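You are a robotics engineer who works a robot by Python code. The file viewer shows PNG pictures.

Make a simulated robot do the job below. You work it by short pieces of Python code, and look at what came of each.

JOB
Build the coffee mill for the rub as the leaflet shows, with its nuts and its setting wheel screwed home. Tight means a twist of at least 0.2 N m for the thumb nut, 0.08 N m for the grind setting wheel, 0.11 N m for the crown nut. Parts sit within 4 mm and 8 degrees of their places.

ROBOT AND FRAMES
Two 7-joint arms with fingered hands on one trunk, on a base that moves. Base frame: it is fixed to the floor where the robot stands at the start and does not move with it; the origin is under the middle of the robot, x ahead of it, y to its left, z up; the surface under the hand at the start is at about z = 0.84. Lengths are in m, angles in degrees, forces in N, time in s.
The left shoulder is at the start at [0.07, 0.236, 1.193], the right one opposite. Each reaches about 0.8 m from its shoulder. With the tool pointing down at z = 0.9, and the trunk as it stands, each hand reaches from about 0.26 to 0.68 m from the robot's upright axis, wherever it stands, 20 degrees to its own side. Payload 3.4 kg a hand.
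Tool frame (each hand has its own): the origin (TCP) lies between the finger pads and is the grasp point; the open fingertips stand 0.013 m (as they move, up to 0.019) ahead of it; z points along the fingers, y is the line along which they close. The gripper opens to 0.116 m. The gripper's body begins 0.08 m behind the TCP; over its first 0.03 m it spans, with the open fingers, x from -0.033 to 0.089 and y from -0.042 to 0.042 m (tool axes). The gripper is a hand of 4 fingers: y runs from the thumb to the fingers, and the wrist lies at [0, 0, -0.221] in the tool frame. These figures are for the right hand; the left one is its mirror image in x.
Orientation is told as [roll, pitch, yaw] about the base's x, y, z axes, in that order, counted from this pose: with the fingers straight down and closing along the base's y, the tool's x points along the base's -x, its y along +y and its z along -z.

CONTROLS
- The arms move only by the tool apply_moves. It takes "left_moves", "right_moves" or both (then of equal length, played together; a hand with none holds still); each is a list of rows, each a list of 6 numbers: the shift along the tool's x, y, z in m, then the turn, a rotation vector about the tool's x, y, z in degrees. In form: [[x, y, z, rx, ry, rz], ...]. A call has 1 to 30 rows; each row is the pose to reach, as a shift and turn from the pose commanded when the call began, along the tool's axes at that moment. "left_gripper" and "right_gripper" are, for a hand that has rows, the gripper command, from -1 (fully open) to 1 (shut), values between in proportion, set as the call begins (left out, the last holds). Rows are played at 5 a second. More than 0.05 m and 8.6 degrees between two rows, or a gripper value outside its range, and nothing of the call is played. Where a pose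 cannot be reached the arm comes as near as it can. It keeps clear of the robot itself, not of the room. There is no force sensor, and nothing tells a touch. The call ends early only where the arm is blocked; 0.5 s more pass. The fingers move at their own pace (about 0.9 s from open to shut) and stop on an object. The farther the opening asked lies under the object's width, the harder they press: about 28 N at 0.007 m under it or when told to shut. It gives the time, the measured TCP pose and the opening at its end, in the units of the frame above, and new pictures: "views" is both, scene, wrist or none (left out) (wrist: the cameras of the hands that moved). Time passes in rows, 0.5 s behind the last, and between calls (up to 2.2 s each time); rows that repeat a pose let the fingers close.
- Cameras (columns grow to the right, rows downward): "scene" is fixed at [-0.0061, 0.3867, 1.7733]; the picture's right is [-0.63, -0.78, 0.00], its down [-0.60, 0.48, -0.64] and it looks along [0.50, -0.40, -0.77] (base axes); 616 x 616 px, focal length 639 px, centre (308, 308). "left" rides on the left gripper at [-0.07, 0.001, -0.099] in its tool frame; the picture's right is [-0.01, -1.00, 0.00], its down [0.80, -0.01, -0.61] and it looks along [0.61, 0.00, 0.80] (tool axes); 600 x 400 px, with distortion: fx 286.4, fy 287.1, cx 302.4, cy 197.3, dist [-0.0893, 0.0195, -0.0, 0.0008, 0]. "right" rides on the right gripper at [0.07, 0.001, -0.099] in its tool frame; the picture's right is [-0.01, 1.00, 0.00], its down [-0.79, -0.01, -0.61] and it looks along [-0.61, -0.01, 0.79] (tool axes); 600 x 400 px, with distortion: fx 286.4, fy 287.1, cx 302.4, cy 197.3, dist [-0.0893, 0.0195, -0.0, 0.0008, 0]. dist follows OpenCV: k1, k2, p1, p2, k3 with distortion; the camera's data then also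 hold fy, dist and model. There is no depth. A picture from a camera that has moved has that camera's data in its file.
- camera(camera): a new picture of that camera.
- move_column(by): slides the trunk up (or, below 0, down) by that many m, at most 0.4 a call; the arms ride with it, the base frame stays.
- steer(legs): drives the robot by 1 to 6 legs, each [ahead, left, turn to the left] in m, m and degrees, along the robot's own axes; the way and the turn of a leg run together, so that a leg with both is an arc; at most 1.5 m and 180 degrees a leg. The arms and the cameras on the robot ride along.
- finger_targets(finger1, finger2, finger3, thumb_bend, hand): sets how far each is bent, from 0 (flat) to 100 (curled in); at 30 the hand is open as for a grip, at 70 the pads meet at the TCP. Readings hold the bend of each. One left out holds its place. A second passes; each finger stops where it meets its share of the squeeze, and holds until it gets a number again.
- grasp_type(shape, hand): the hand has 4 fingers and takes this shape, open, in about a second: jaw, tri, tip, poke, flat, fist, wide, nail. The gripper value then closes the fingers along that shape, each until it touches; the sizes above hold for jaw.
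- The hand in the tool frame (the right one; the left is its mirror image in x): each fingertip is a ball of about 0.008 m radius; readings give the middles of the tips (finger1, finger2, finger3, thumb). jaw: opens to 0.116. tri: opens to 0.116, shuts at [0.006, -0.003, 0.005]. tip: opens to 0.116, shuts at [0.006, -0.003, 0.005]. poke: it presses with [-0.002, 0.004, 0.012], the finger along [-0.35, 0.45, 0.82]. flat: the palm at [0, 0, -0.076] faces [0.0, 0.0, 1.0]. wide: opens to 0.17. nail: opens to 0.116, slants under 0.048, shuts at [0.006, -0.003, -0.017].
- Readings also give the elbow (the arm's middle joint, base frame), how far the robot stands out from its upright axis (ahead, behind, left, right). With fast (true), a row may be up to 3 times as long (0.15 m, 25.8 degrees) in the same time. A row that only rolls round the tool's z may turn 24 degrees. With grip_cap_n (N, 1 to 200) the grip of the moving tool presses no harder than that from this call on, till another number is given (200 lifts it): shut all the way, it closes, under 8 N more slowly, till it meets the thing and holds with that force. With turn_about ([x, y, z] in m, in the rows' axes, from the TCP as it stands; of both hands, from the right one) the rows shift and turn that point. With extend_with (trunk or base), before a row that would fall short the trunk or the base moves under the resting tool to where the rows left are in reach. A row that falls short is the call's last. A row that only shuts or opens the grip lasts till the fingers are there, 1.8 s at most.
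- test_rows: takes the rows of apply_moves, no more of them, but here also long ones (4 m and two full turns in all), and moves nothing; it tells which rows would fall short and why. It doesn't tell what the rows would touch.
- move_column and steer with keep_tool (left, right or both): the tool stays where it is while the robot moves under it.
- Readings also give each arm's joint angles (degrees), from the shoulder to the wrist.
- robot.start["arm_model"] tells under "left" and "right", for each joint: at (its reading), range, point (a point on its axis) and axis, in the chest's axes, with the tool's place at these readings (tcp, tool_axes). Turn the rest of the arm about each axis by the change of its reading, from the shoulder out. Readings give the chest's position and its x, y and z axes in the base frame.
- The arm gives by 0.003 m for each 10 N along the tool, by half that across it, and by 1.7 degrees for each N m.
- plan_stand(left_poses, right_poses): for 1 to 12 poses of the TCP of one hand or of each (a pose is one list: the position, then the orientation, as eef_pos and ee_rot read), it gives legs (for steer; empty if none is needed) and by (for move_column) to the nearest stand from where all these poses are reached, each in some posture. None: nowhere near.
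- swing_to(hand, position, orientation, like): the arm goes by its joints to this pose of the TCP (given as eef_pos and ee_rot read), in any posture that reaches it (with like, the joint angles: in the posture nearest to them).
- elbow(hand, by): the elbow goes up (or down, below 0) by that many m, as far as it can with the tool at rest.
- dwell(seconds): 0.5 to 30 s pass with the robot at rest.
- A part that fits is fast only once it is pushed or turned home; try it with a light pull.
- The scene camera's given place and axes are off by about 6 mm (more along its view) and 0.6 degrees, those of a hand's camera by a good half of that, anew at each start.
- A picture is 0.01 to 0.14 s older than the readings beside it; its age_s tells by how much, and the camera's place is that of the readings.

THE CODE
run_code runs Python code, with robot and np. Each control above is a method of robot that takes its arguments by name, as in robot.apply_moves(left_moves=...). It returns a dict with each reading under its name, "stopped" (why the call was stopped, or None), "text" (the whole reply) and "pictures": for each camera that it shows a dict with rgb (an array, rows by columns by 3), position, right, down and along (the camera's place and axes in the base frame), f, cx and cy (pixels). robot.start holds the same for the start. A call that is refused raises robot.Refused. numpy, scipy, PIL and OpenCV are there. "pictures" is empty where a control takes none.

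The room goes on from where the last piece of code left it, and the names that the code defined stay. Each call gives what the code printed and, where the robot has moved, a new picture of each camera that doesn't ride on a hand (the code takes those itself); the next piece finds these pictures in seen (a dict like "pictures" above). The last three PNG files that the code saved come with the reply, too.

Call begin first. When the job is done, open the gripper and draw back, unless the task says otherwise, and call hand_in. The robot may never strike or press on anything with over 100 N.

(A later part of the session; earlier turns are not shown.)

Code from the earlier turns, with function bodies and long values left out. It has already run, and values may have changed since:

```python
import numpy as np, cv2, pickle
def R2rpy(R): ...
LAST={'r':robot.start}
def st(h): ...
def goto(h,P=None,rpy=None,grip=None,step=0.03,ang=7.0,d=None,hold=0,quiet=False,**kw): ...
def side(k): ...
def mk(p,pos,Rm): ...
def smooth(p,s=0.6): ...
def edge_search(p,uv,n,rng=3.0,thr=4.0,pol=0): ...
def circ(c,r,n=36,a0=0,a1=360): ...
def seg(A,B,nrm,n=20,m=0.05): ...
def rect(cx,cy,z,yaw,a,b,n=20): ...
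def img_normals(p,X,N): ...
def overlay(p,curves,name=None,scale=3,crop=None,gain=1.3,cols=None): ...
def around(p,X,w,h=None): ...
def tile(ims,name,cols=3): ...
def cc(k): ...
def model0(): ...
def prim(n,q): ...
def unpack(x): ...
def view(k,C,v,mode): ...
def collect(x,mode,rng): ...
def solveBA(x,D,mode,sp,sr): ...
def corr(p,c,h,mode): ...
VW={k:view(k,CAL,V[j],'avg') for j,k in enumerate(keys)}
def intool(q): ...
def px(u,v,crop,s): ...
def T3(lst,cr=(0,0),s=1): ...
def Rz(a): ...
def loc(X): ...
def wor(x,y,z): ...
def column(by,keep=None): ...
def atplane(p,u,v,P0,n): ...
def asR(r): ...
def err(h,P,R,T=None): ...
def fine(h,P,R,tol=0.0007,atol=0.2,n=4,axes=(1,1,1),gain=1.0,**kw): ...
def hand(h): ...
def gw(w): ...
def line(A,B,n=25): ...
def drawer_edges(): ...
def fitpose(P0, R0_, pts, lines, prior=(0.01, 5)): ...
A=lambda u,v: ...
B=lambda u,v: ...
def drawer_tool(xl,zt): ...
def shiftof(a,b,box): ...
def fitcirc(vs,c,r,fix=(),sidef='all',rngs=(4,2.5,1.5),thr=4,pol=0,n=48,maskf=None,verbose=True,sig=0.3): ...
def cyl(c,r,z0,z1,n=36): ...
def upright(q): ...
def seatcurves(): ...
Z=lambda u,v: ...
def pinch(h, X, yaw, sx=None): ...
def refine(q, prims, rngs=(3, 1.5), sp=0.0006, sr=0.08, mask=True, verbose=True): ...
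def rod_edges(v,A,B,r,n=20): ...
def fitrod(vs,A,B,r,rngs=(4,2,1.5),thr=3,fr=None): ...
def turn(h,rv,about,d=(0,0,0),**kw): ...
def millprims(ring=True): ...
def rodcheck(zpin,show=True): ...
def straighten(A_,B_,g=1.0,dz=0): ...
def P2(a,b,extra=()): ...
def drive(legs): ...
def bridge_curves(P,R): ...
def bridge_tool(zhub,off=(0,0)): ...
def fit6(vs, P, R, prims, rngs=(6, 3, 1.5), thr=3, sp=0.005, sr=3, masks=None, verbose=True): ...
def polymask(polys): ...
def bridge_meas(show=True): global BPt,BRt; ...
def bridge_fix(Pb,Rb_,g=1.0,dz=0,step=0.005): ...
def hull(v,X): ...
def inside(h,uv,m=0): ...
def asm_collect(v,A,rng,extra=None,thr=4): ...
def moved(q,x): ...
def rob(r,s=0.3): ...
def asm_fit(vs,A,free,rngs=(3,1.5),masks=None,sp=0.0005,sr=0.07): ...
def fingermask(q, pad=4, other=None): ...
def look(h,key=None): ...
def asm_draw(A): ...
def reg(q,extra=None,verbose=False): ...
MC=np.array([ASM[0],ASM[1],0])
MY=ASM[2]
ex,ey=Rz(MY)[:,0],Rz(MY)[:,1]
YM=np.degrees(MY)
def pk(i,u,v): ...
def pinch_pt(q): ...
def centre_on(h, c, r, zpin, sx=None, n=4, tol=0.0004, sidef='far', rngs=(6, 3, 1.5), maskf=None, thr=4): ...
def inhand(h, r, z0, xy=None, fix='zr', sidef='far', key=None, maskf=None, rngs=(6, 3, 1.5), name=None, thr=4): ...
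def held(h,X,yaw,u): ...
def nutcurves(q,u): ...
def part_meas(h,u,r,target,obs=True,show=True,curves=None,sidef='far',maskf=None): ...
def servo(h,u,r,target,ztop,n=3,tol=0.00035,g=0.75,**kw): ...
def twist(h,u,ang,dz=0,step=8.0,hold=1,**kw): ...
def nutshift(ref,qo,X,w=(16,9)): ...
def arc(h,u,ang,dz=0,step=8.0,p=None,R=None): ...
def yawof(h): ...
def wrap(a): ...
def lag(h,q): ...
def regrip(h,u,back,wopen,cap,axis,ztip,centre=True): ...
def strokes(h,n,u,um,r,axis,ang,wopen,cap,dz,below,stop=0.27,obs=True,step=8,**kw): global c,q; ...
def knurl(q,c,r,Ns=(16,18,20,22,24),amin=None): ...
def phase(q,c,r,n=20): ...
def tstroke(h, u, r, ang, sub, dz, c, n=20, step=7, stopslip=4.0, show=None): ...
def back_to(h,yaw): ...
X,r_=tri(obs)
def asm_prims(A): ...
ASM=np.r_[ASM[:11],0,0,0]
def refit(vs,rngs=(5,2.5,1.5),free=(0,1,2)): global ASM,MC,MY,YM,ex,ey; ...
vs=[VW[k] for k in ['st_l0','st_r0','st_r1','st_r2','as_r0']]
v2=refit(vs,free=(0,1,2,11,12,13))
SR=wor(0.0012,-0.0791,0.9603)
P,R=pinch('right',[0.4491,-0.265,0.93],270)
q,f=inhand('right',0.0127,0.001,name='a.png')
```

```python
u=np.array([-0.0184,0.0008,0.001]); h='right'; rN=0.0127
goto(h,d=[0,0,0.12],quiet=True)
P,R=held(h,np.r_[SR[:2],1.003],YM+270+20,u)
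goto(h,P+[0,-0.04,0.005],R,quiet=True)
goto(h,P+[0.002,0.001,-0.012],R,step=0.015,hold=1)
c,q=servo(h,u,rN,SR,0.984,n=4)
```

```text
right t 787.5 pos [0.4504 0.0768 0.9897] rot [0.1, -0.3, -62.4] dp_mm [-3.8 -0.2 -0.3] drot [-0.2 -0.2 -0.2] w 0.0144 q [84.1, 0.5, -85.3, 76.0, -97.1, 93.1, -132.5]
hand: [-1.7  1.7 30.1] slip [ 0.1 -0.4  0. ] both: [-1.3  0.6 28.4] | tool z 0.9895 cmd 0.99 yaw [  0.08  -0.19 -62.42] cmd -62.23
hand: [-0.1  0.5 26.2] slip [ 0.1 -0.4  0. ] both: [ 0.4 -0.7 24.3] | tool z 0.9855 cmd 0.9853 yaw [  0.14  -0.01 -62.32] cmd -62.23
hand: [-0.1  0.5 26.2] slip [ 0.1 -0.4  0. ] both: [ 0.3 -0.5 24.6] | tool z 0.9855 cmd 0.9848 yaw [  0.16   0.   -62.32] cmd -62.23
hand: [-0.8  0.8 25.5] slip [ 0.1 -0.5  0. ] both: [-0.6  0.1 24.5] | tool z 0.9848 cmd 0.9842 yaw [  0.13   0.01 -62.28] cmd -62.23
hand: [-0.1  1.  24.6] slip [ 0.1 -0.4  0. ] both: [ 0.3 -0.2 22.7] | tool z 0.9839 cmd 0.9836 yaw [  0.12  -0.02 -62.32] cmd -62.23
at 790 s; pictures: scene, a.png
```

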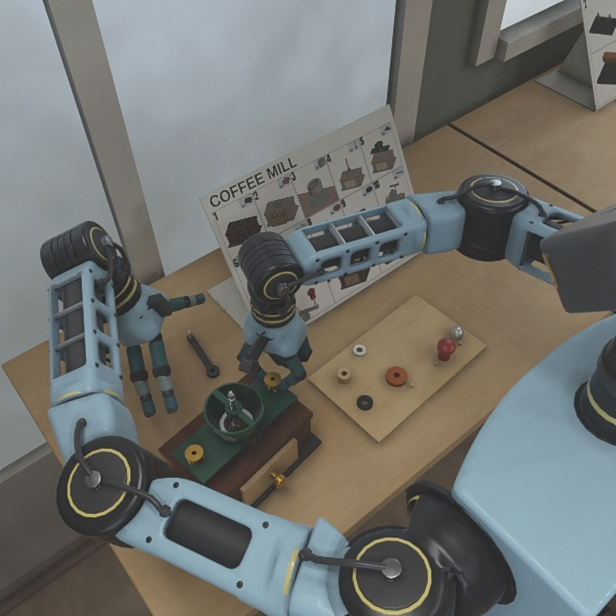

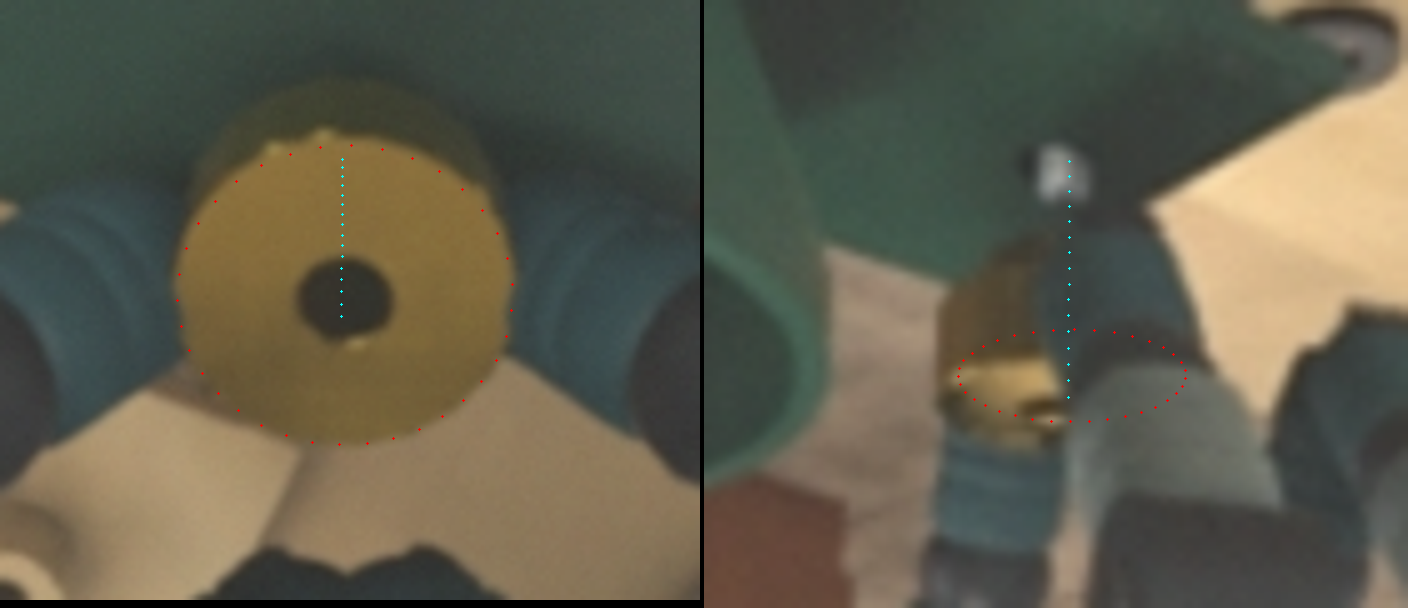

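```python
twist(h,u,-25)
c,q=servo(h,u,rN,SR,0.983,n=3,obs=False)
c,q=part_meas(h,u,rN,SR)
```

```text
hand: [-0.6  0.2 24.6] slip [ 0.  -0.5  0. ] | tool z 0.9839 cmd 0.9836 yaw [  0.06  -0.19 -87.07] cmd -87.23
hand: [ 0.   1.3 23.8] slip [ 0.  -0.5  0. ] | tool z 0.9832 cmd 0.9822 yaw [  0.04  -0.22 -86.99] cmd -87.23
hand: [-0.8  0.2 23.2] slip [ 0.  -0.5 -0. ] | tool z 0.9826 cmd 0.9814 yaw [ -0.    -0.22 -87.01] cmd -87.23
hand: [ 0.6 -0.3 22.3] slip [ 0.  -0.4 -0. ] | tool z 0.9817 cmd 0.981 yaw [  0.02  -0.27 -86.99] cmd -87.23
hand: [ 0.6 -0.3 22.2] slip [ 0.  -0.5 -0. ] both: [ 0.5  0.9 24. ] | tool z 0.9816 cmd 0.981 yaw [  0.02  -0.27 -86.99] cmd -87.23
at 793 s; pictures: scene, a.png
```

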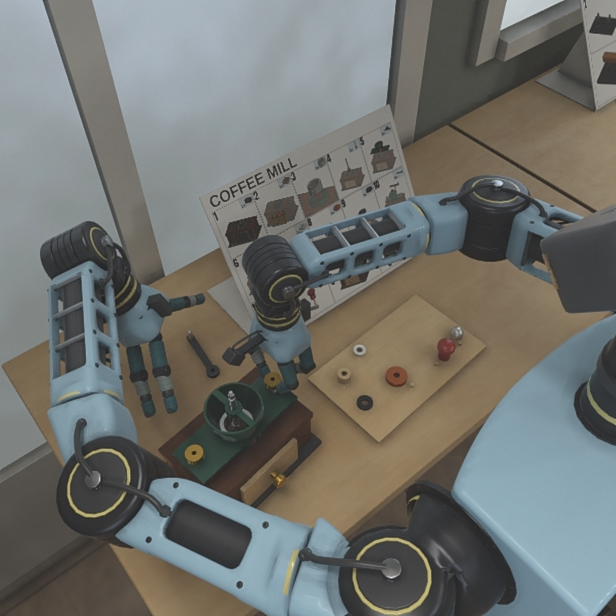

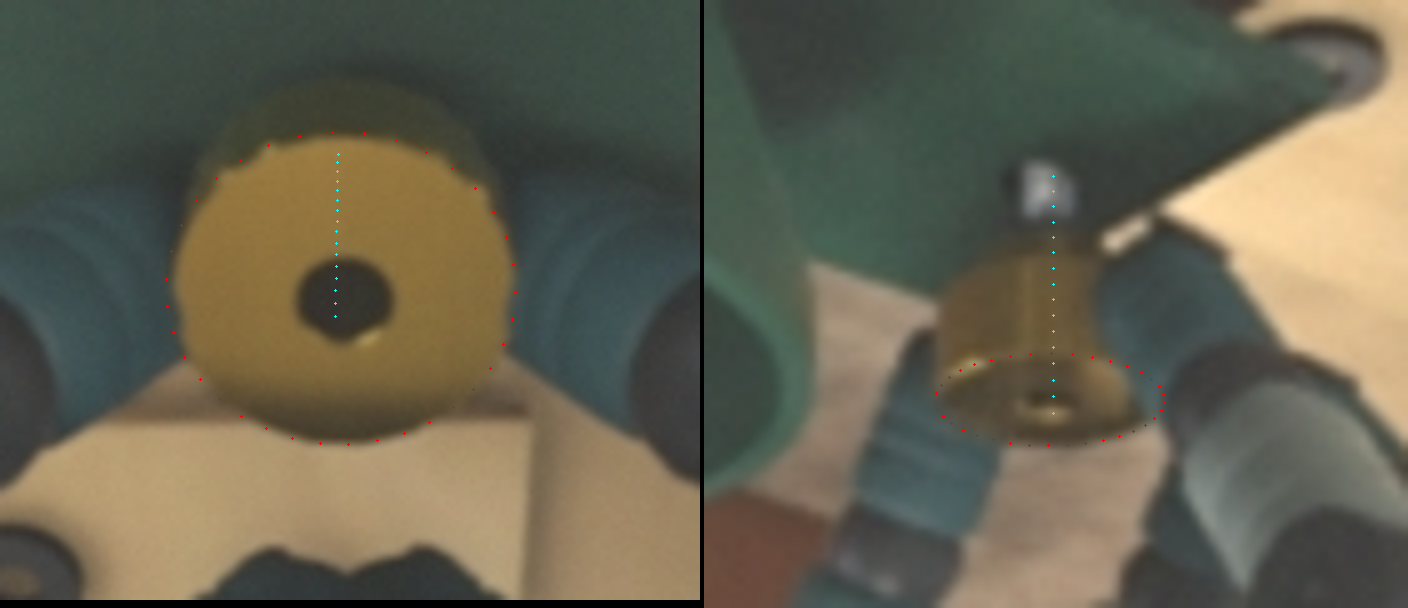

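```python
goto(h,d=-0.0004*ex-0.0002*ey+[0,0,-0.002],hold=1,quiet=True); c,q=part_meas(h,u,rN,SR)
for k in range(3):
    goto(h,d=[0,0,-0.0015],hold=1,quiet=True); c,q=part_meas(h,u,rN,SR)
```

```text
hand: [-0.3 -0.2 20.3] slip [ 0.  -0.4  0. ] both: [ 0.1  0.9 22. ] | tool z 0.9797 cmd 0.979 yaw [  0.07  -0.19 -87.  ] cmd -87.23
hand: [-0.4 -0.7 19.5] slip [ 0.1 -0.5 -0. ] both: [-0.2  0.1 20.7] | tool z 0.9789 cmd 0.9775 yaw [  0.01  -0.24 -86.99] cmd -87.23
hand: [ 0.4 -1.  17.1] slip [ 0.1 -0.5 -0. ] both: [ 0.7  0.1 18.9] | tool z 0.9765 cmd 0.976 yaw [ -0.01  -0.24 -87.05] cmd -87.23
hand: [-0.3 -0.6 16.4] slip [ 0.1 -0.5 -0. ] both: [-0.1  0.6 18.2] | tool z 0.9758 cmd 0.9745 yaw [ -0.    -0.26 -86.94] cmd -87.23
at 795 s; pictures: scene, a.png
```

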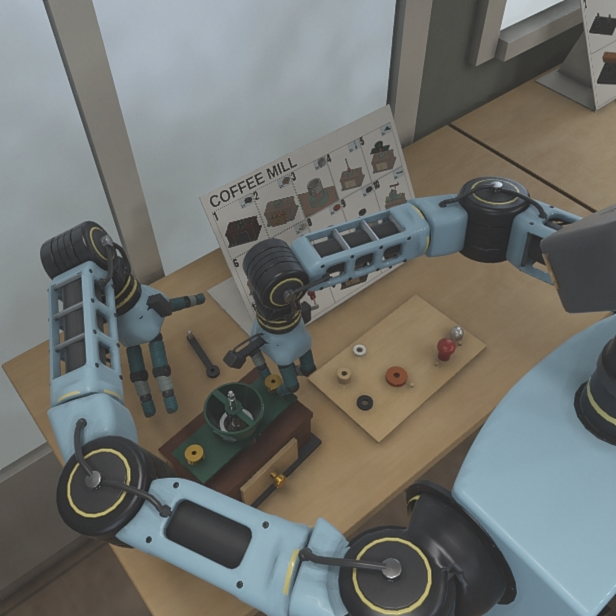

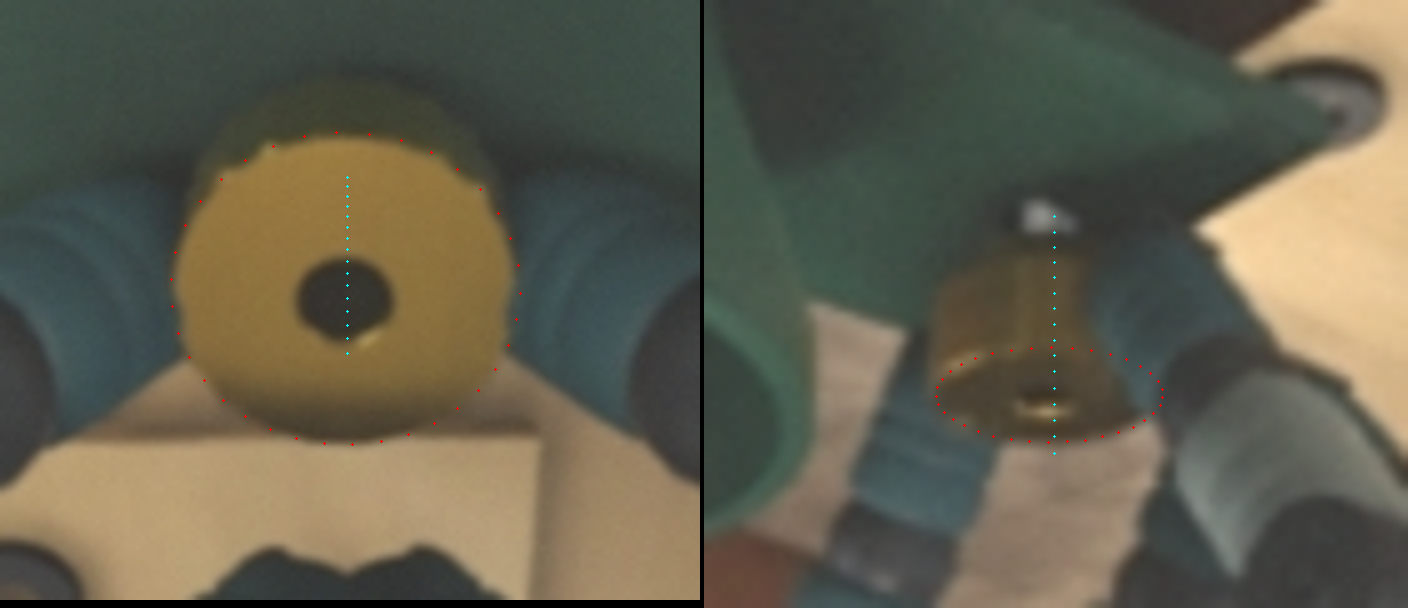

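```python
for k in range(2):
    goto(h,d=[0,0,-0.0015],hold=1,quiet=True); c,q=part_meas(h,u,rN,SR)
hand(h)
```

```text
hand: [-0.2 -0.6 15.4] slip [ 0.3 -0.5 -0. ] both: [-0.3  0.4 16.9] | tool z 0.9747 cmd 0.973 yaw [ -0.02  -0.18 -86.99] cmd -87.23
hand: [-0.2 -0.9 14.9] slip [ 0.6 -0.4 -0. ] both: [ 0.   0.5 17.1] | tool z 0.9743 cmd 0.9715 yaw [  0.08  -0.08 -87.  ] cmd -87.23
  right w 0.0142 bend [64.0, 71.0, 71.0, 62.0] tips mm [[18.8, 16.7, 3.5], [-18.9, 5.7, 4.1], [-19.3, -5.0, 4.0], [17.7, -17.4, 4.6]]
at 796 s; pictures: scene, a.png
```

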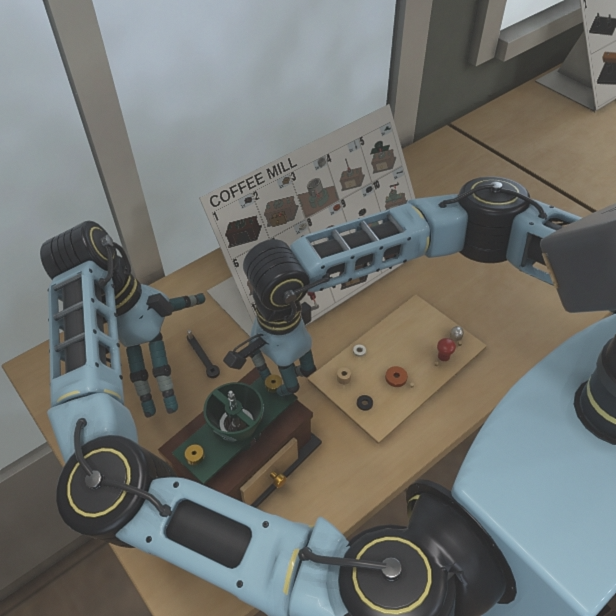

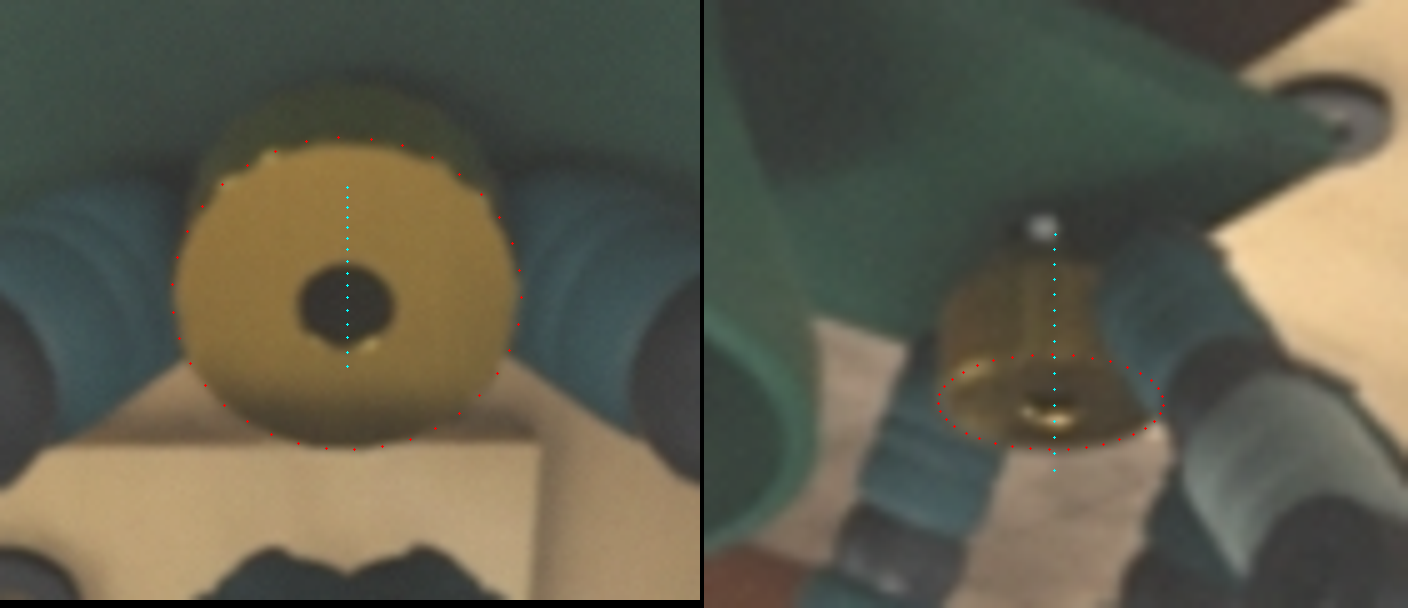

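```python
u=np.array([-0.0182,0.0004,0.0015])
twist(h,u,-38,step=6); c,q=part_meas(h,u,rN,SR)
for k in range(3):
    goto(h,d=[0,0,0.002],hold=1,quiet=True); c,q=part_meas(h,u,rN,SR)
```

```text
hand: [-0.9 -0.7 14.9] slip [ 0.5 -0.3  0. ] both: [-0.8 -0.6 15.2] | tool z 0.9737 cmd 0.9715 yaw [  -0.08    0.16 -125.13] cmd -125.23
hand: [-0.7 -0.2 15.9] slip [ 0.2 -0.4  0. ] both: [-0.8 -0.3 15.7] | tool z 0.9747 cmd 0.9735 yaw [   0.01    0.01 -125.09] cmd -125.23
hand: [-0.4  0.2 16.6] slip [-0.3 -0.5  0. ] both: [-0.9 -0.4 15.4] | tool z 0.9754 cmd 0.9755 yaw [   0.06   -0.1  -125.02] cmd -125.23
hand: [-0.   0.6 17.3] slip [-0.8 -0.6  0. ] both: [-0.1  0.5 17.1] | tool z 0.9762 cmd 0.9775 yaw [   0.01   -0.31 -125.02] cmd -125.23
at 799 s; pictures: scene, a.png
```

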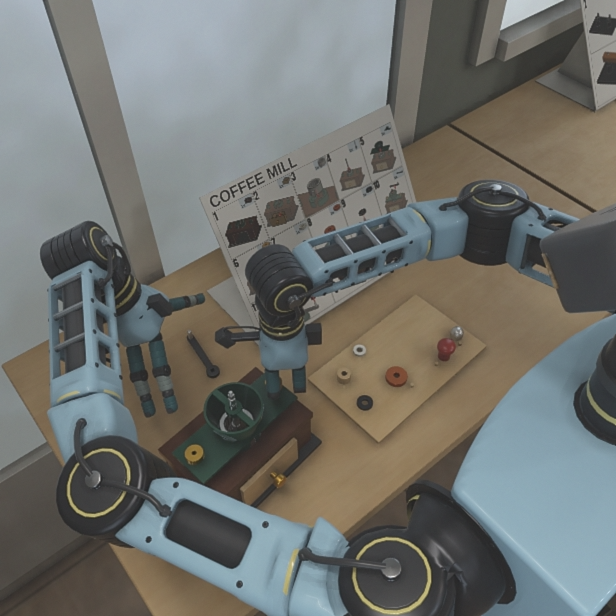

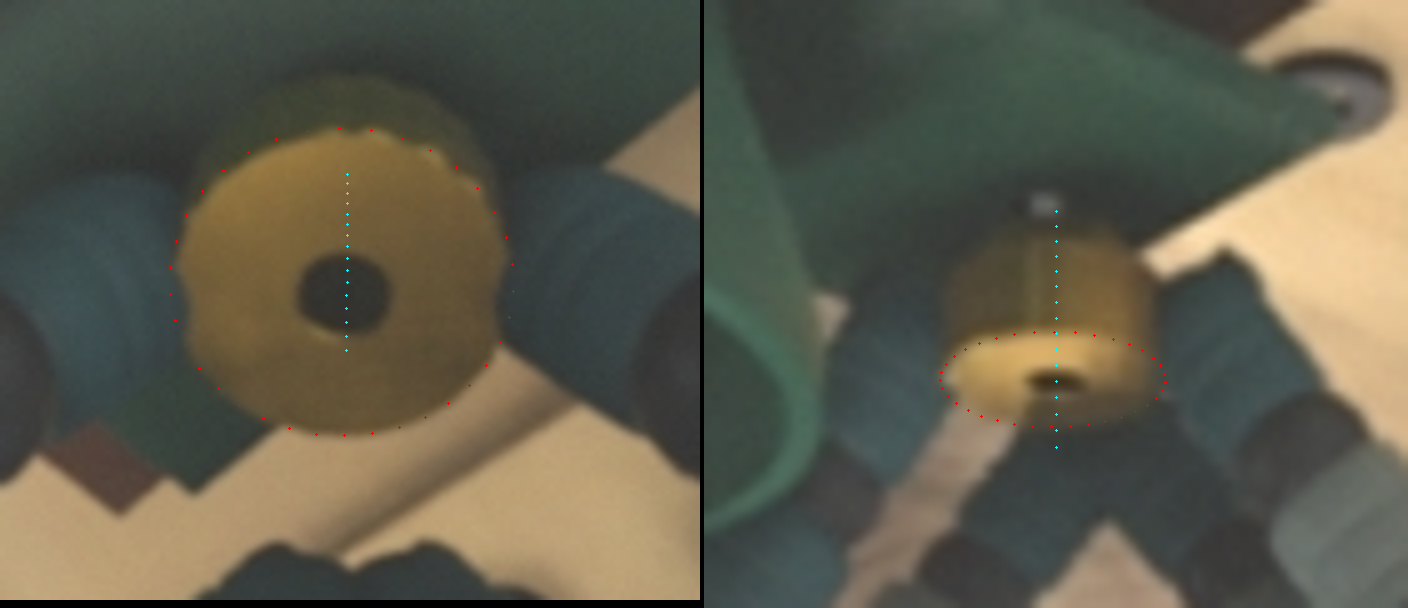

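```python
goto(h,d=[0,0,-0.003],hold=1,quiet=True)
UR=np.array([-0.019,0.0,0]); URM=np.array([-0.019,0.0,0.0015])
zt=0.9712
def run(n,stop=0.55):
    global zt,c,q
    for k in range(n):
        regrip(h,UR,back_to(h,YM+270+42),0.036,16,SR,zt)
        if LAST.get('bad'): break
        twist(h,UR,-84,dz=-0.00023); zt-=0.00023
        c,q=part_meas(h,URM,rN,SR); l=lag(h,q); print(k,'lag',np.round(l,2),'w',LAST['r'][h+'_grip_width'],'q7',LAST['r'][h+'_joint angles'][6])
        if l[2]>stop or LAST.get('bad'): break
run(4)
```

```text
regrip err [ 0.2 -0.2 -0.3]
hand: [-0.1  0.4 16.8] slip [ 0.2  0.2 -0. ] both: [-0.1  0.4 16.9] | tool z 0.9757 cmd 0.9742 yaw [   0.22   -0.22 -124.11] cmd -124.23
0 lag [-0.31 -0.06  0.12] w 0.0158 q7 -67.9
   regrip err [-0.2 -0.3 -0.1]
hand: [-0.1 -0.  15.8] slip [-1.2 -0.3 -0. ] both: [-0.3 -0.3 15.3] | tool z 0.9745 cmd 0.9745 yaw [   0.21    0.09 -124.4 ] cmd -124.23
1 lag [-0.05 -0.22 -0.17] w 0.0143 q7 -67.5
   regrip err [-0.1 -0.3 -0.3]
hand: [-0.2  0.3 16.2] slip [-0.1  0.3 -0. ] both: [-0.1  0.4 16.3] | tool z 0.9751 cmd 0.9739 yaw [   0.26   -0.24 -124.12] cmd -124.23
2 lag [-0.34 -0.08  0.11] w 0.0153 q7 -67.8
   regrip err [ 0.1 -0.1 -0.2]
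hand: [-0.5 -0.1 15.2] slip [ 0.4 -0.  -0. ] both: [-0.1  0.3 16. ] | tool z 0.9741 cmd 0.973 yaw [  -0.14   -0.27 -124.07] cmd -124.23
3 lag [-0.15  0.27  0.15] w 0.0137 q7 -68.3
at 843 s; pictures: scene, a.png
```

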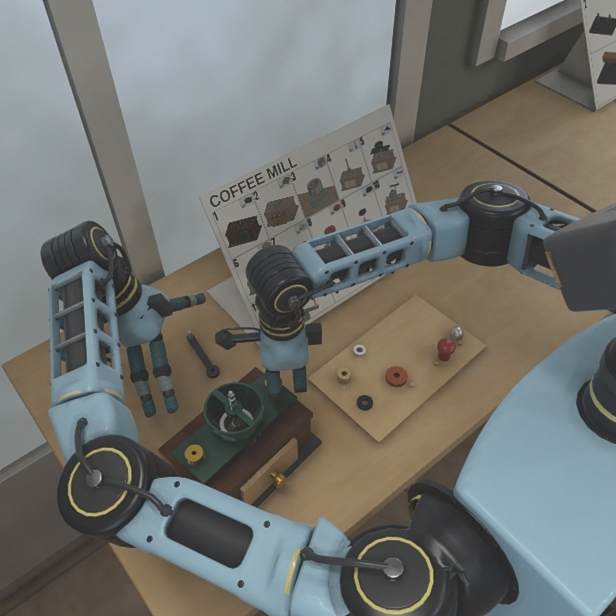

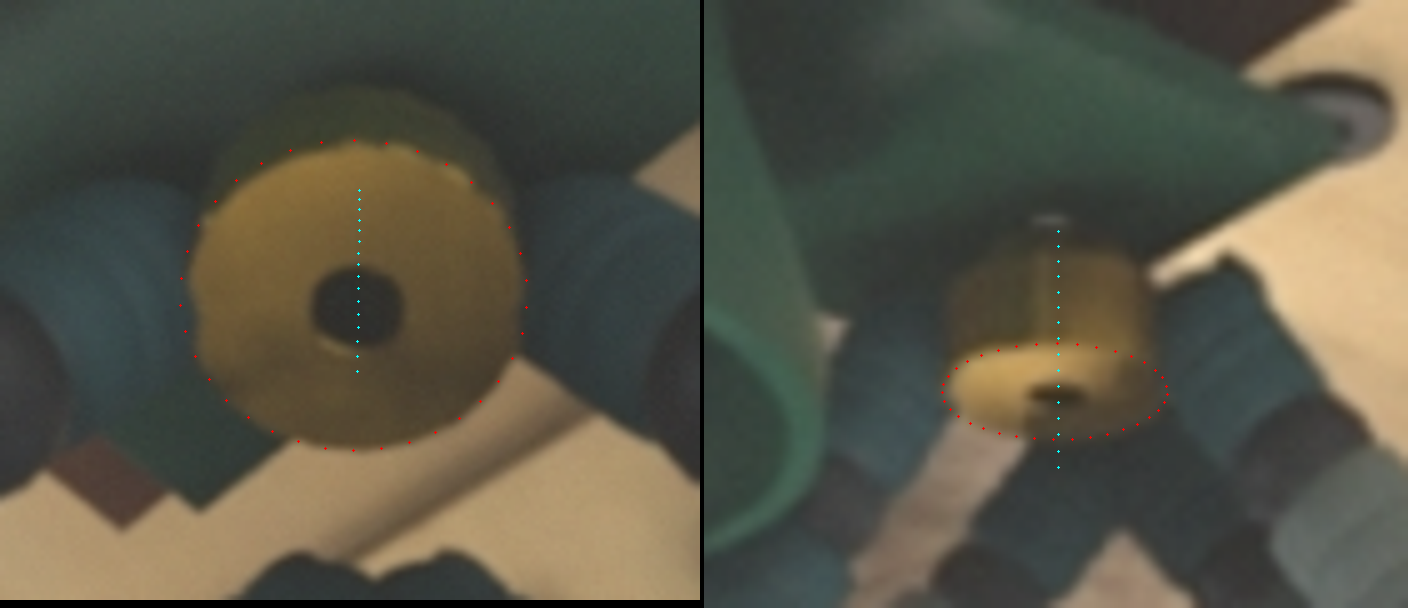

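```python
run(5)
```

```text
regrip err [-0.3 -0.4  0.2]
hand: [-0.5  0.2 15.4] slip [ 0.3 -0.4 -0. ] both: [-0.3  0.3 15.7] | tool z 0.9743 cmd 0.9731 yaw [   0.21   -0.34 -124.1 ] cmd -124.23
0 lag [-0.39  0.02  0.12] w 0.0145 q7 -68.0
   regrip err [-0.  -0.4  0.4]
hand: [-0.3  0.2 15.1] slip [-1.1  0.1 -0. ] both: [-0.   0.4 15.7] | tool z 0.9739 cmd 0.9729 yaw [  -0.      0.05 -124.  ] cmd -124.23
1 lag [ 0.04 -0.02  0.23] w 0.0147 q7 -67.7
   regrip err [-0.4 -0.  -0.1]
hand: [-0.3  0.2 15. ] slip [-0.5 -0.6  0. ] both: [-0.2  0.2 15.1] | tool z 0.9738 cmd 0.9726 yaw [   0.2     0.02 -124.13] cmd -124.23
2 lag [-0.09 -0.17  0.09] w 0.0157 q7 -67.6
   regrip err [-0.3  0.2  1. ]
hand: [-0.5 -0.2 14.2] slip [ 0.5 -0.4 -0. ] both: [-0.2  0.  14.7] | tool z 0.9731 cmd 0.9719 yaw [  -0.11   -0.19 -124.35] cmd -124.23
3 lag [-0.1   0.2  -0.12] w 0.0167 q7 -67.7
   regrip err [ 0.2 -0.1  0.4]
hand: [-0.5 -0.2 13.9] slip [ 0.  -0.5  0. ] both: [-0.1  0.4 15. ] | tool z 0.9727 cmd 0.9718 yaw [   0.02   -0.27 -123.99] cmd -124.23
4 lag [-0.23  0.14  0.24] w 0.016 q7 -68.2
at 897 s; pictures: scene, a.png
```

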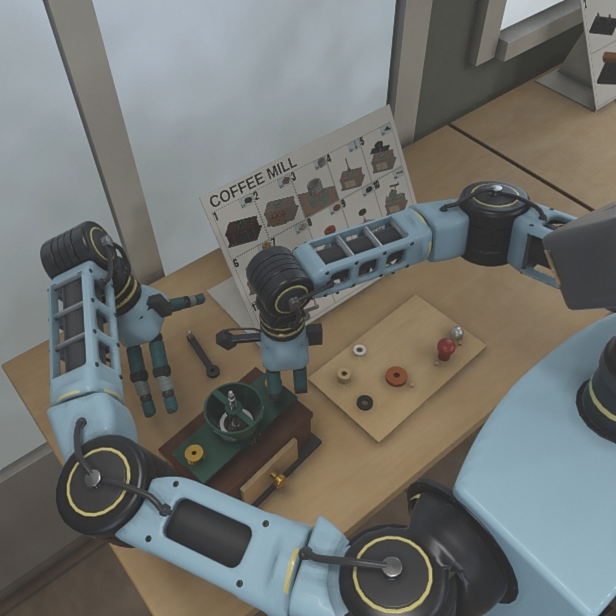

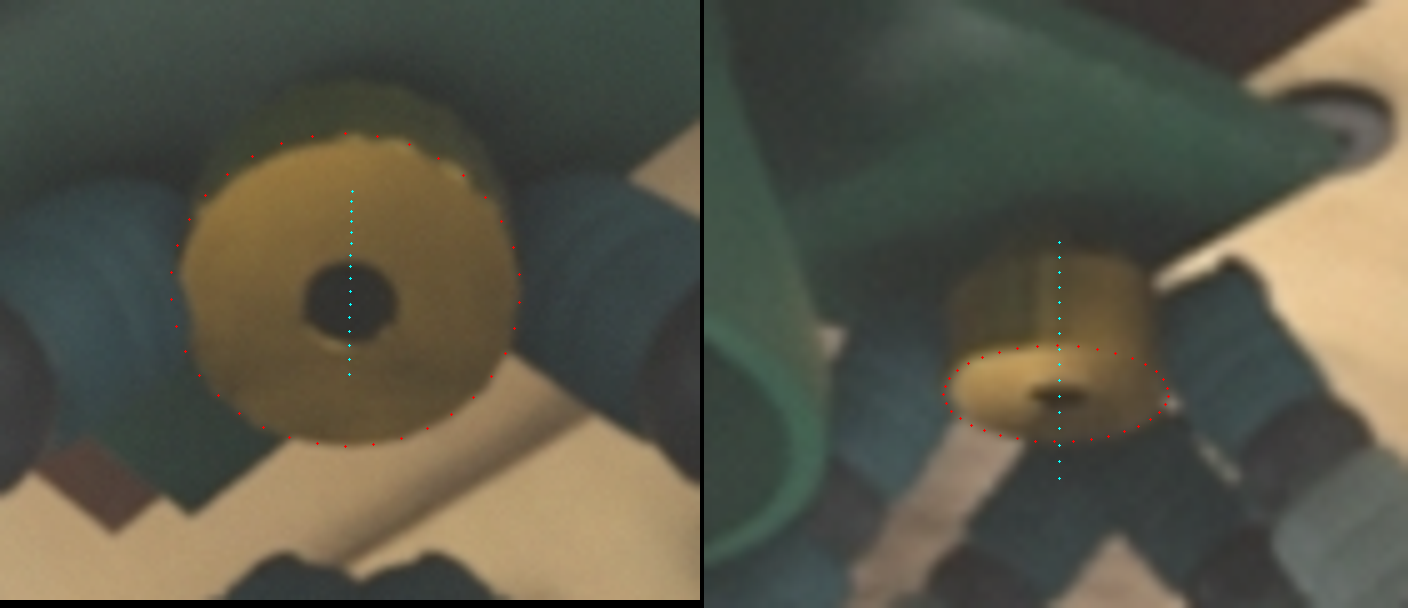

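```python
if lag(h,q)[2]<0.45 and not LAST.get('bad'): run(5,stop=0.45)
```

```text
regrip err [-0.5  0.   0.3]
hand: [-0.5  0.1 14.1] slip [-0.9 -0.1  0. ] both: [-0.1  0.6 14.9] | tool z 0.973 cmd 0.9712 yaw [   0.09   -0.28 -124.13] cmd -124.23
0 lag [-0.28  0.09  0.1 ] w 0.0146 q7 -67.9
   regrip err [-0.  -0.2  0.2]
hand: [-0.8 -0.4 13. ] slip [ 0.9 -0.2 -0. ] both: [-0.4  0.3 14.3] | tool z 0.9719 cmd 0.971 yaw [   0.21   -0.22 -124.01] cmd -124.23
1 lag [-0.3  -0.05  0.22] w 0.0148 q7 -68.0
   regrip err [-0.3 -0.6 -0.2]
hand: [-0.4  0.4 14.1] slip [ 0.1 -0.3  0. ] both: [-0.4  0.3 14. ] | tool z 0.973 cmd 0.9716 yaw [   0.26   -0.39 -124.15] cmd -124.23
2 lag [-0.46  0.    0.08] w 0.0154 q7 -67.8
   regrip err [-0.5 -0.5 -0.5]
hand: [-0.3  0.4 14. ] slip [-0.3 -0.4  0. ] both: [-0.3  0.3 13.8] | tool z 0.9728 cmd 0.9714 yaw [   0.31   -0.16 -124.13] cmd -124.23
3 lag [-0.3  -0.17  0.09] w 0.0144 q7 -67.8
   regrip err [0.5 0.1 0.4]
hand: [-0.1  0.4 13.9] slip [-0.5  0.2 -0. ] both: [-0.1  0.3 13.7] | tool z 0.9726 cmd 0.9709 yaw [   0.12    0.11 -124.15] cmd -124.23
4 lag [ 0.02 -0.15  0.08] w 0.0137 q7 -67.6
at 951 s; pictures: scene, a.png
```

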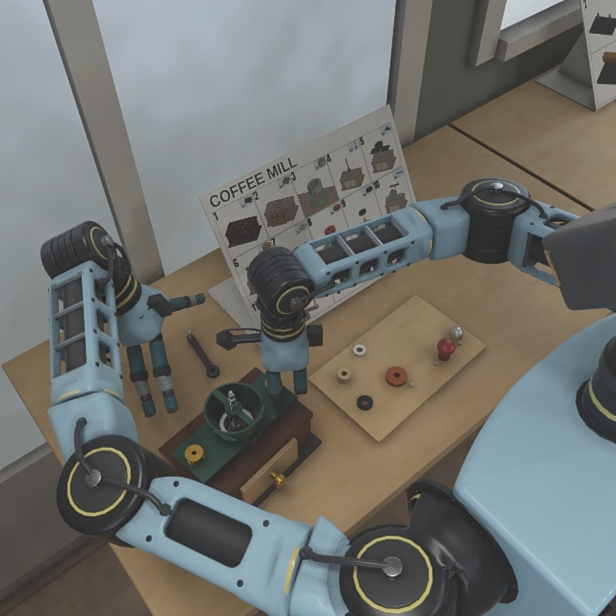

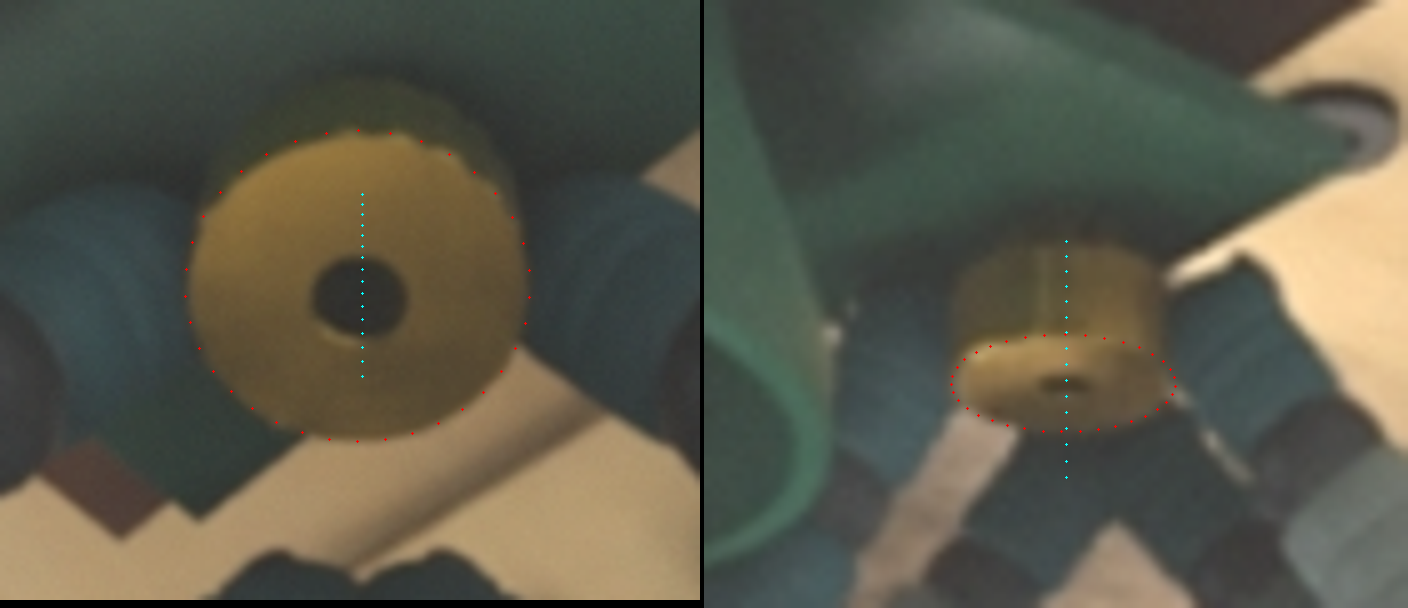

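```python
for k in range(4):
    regrip(h,UR,back_to(h,YM+270+42),0.036,16,SR,zt)
    sl,a=tstroke(h,UR,rN,84,12,-0.00023,np.r_[SR[:2],zt+0.006],step=6,show='b.png')
    zt=max(zt-0.00023,0.9673)
    c,q=part_meas(h,URM,rN,SR)
    if sl or LAST.get('bad'): break
```

```text
regrip err [ 0.1 -0.2  0.3]
   slip: -6.0(a0.00 l-0.06)
hand: [ 0.1 -0.  12.9] slip [0.5 0.3 0. ] both: [-0.1  0.3 13.4] | tool z 0.9717 cmd 0.9708 yaw [ -0.2   -0.03 -52.29] cmd -52.23
at 960 s; pictures: scene, b.png, a.png
```

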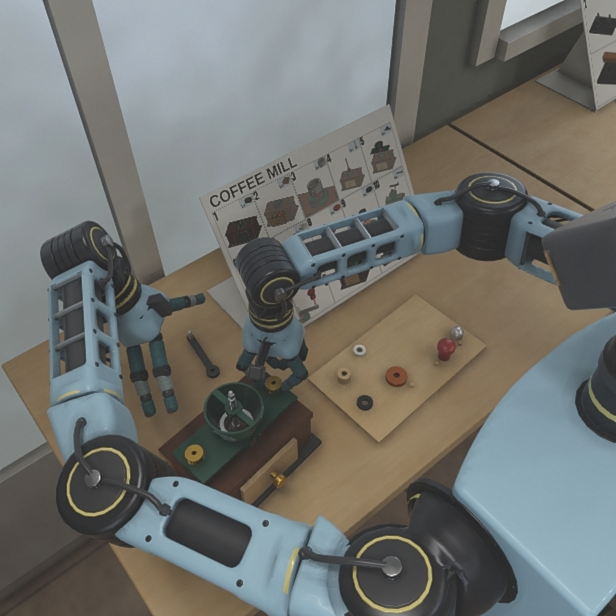

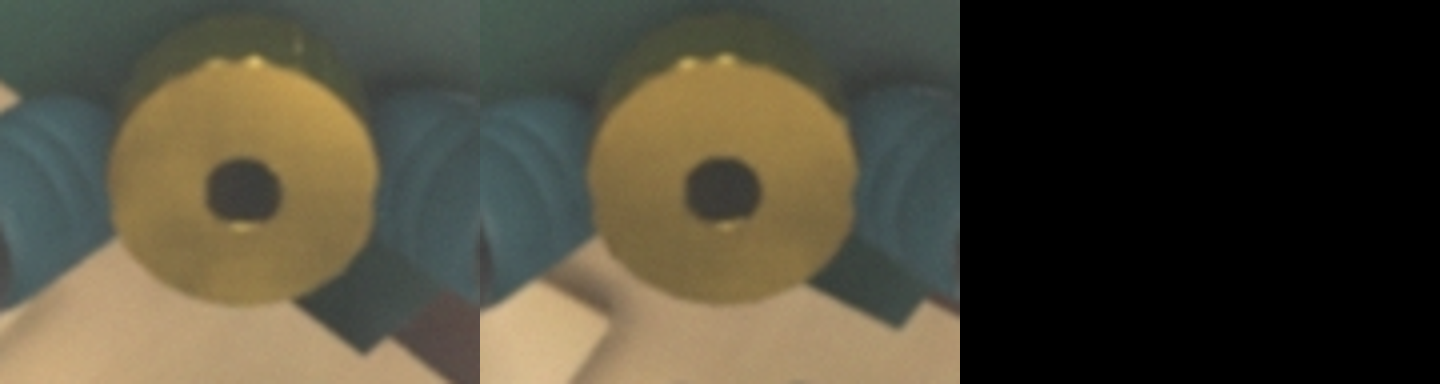

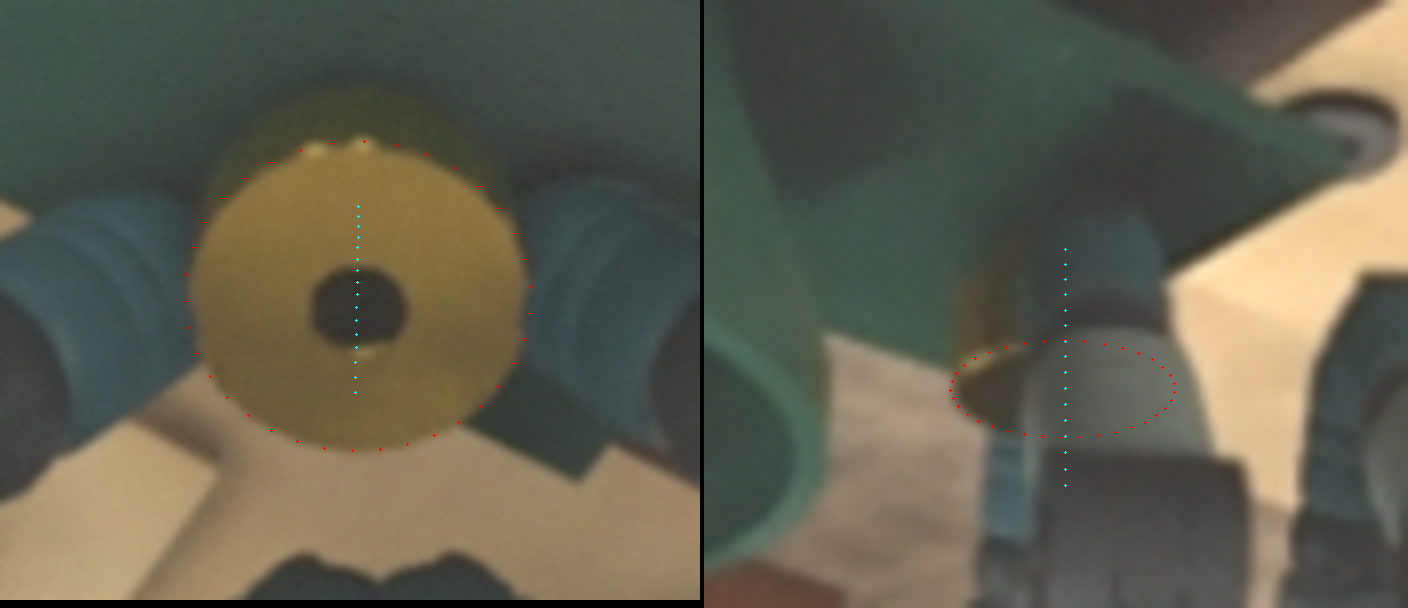

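```python
def knurl(q,c,r,Ns=(16,18,20,22,24),side='far',thr=None,lim=0.12):
    thr=thr or (14 if q['h']=='left' else 4)
    X,N=circ(c,r,240); f=((q['position']-X)*N).sum(1)/np.linalg.norm(q['position']-X,axis=1); m=(f<-lim) if side=='far' else ((f>lim) if side=='near' else np.abs(f)>lim)
    uv,nn=img_normals(q,X[m],N[m]); e,ok,b=edge_search(q,uv,nn,1.5,thr); d=((e-uv)*nn).sum(1)[ok]; a=np.arctan2(N[m][ok,1],N[m][ok,0]); out=[]
    for n in Ns:
        A=np.stack([np.cos(n*a),np.sin(n*a),np.ones_like(a),np.cos(a),np.sin(a),np.cos(2*a),np.sin(2*a)],1); s=np.linalg.lstsq(A,d,rcond=None)[0]
        out.append((n,float(round(np.hypot(s[0],s[1]),2)),float(round(np.degrees(np.arctan2(s[1],s[0]))/n,1))))
    return len(d),out
for key in['ts','pm','rgp']:
    v=reg(VW[key]); f=fitcirc([v],np.r_[SR[:2],0.9738],rN,fix='zr',sidef='all',rngs=(3,1.5),verbose=False)
    print(key,np.round(R2rpy(v['T'][1])[2],1))
    for s in('far','near','both'): print('  ',s,knurl(v,f[:3],rN,side=s))
```

```text
ts -52.3
   far (112, [(16, 0.05, 5.8), (18, 0.03, 2.8), (20, 0.15, -0.7), (22, 0.08, 3.6), (24, 0.04, -7.0)])
   near (80, [(16, 0.14, 9.3), (18, 0.23, 2.7), (20, 0.27, -1.7), (22, 0.2, -5.8), (24, 0.12, 6.0)])
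   both (192, [(16, 0.1, 6.5), (18, 0.09, 4.1), (20, 0.23, -1.6), (22, 0.03, 6.9), (24, 0.09, 6.8)])
pm -52.3
   far (111, [(16, 0.1, 5.7), (18, 0.04, 3.0), (20, 0.2, -1.1), (22, 0.08, 2.0), (24, 0.03, -5.7)])
   near (80, [(16, 0.16, 10.3), (18, 0.26, 3.7), (20, 0.3, -1.0), (22, 0.23, -5.2), (24, 0.15, 6.8)])
   both (191, [(16, 0.13, 7.1), (18, 0.12, 4.9), (20, 0.27, -1.4), (22, 0.04, -3.0), (24, 0.09, 7.2)])
rgp -40.1
   far (118, [(16, 0.04, 8.5), (18, 0.07, -1.6), (20, 0.07, 6.0), (22, 0.04, -5.7), (24, 0.02, -3.3)])
   near (80, [(16, 0.16, -4.9), (18, 0.23, -9.5), (20, 0.2, 5.6), (22, 0.18, 2.6), (24, 0.15, -1.1)])
   both (198, [(16, 0.05, -6.5), (18, 0.06, -7.6), (20, 0.12, 5.8), (22, 0.05, 2.2), (24, 0.06, -1.3)])
at 960 s; pictures: none, as the robot has not moved
```

```python
def phase(q,c,r,n=20):
    k,o=knurl(q,c,r,(n,),side='both' if q['h']=='right' else 'far'); return o[0][2],o[0][1],k
def tstroke(h,u,r,ang,sub,dz,c,n=20,step=7,stopslip=99,show=None,stoptot=99):
    per=360/n; out=[]; tot=0; ims=[]
    for k in range(int(round(ang/sub))+1):
        if k: twist(h,u,-sub,dz=dz*sub/ang,step=step,hold=0)
        q=reg(look(h,'ts')); f=fitcirc([q],c,r,fix='zr',sidef='all',rngs=(3,1.5),verbose=False); ph,am,m=phase(q,f[:3],r,n); yw=R2rpy(q['T'][1])[2]
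        if k:
            s=((ph-ph0)-wrap(yw-yw0)+per/2-sub/2)%per-per/2+sub/2; tot+=s; out.append('%.1f(a%.2f l%.2f)'%(s,am,lag(h,q)[2]))
        ph0,yw0=ph,yw
        if show: ims.append(overlay(q,[],None,3,crop=around(q,c,56,46),gain=1.9))
        if LAST.get('bad') or (k and abs(s)>stopslip) or tot>stoptot: break
    if show: tile(ims,show,4)
    print('   slip:',' '.join(out),'total %.1f of %d'%(tot,k*sub)); return tot,k*sub
tot,a=tstroke(h,UR,rN,72,6,-0.0001,np.r_[SR[:2],0.9736],step=6,show='b.png',stoptot=20)
c,q=part_meas(h,URM,rN,SR)
```

```text
slip: 0.3(a0.25 l0.13) 0.2(a0.36 l0.10) -0.3(a0.34 l0.06) -1.4(a0.36 l0.13) 1.5(a0.40 l0.15) -0.4(a0.21 l0.23) 0.9(a0.35 l0.03) -0.2(a0.29 l0.19) -2.5(a0.27 l-0.04) 0.6(a0.20 l-0.06) -0.1(a0.29 l0.24) 0.8(a0.28 l0.17) total -0.4 of 72
hand: [-0.2  0.5 13.8] slip [-0.7  0.2  0. ] both: [-0.3  0.3 13.3] | tool z 0.9727 cmd 0.9707 yaw [  -0.03   -0.4  -124.05] cmd -124.23
at 969 s; pictures: scene, b.png, a.png
```

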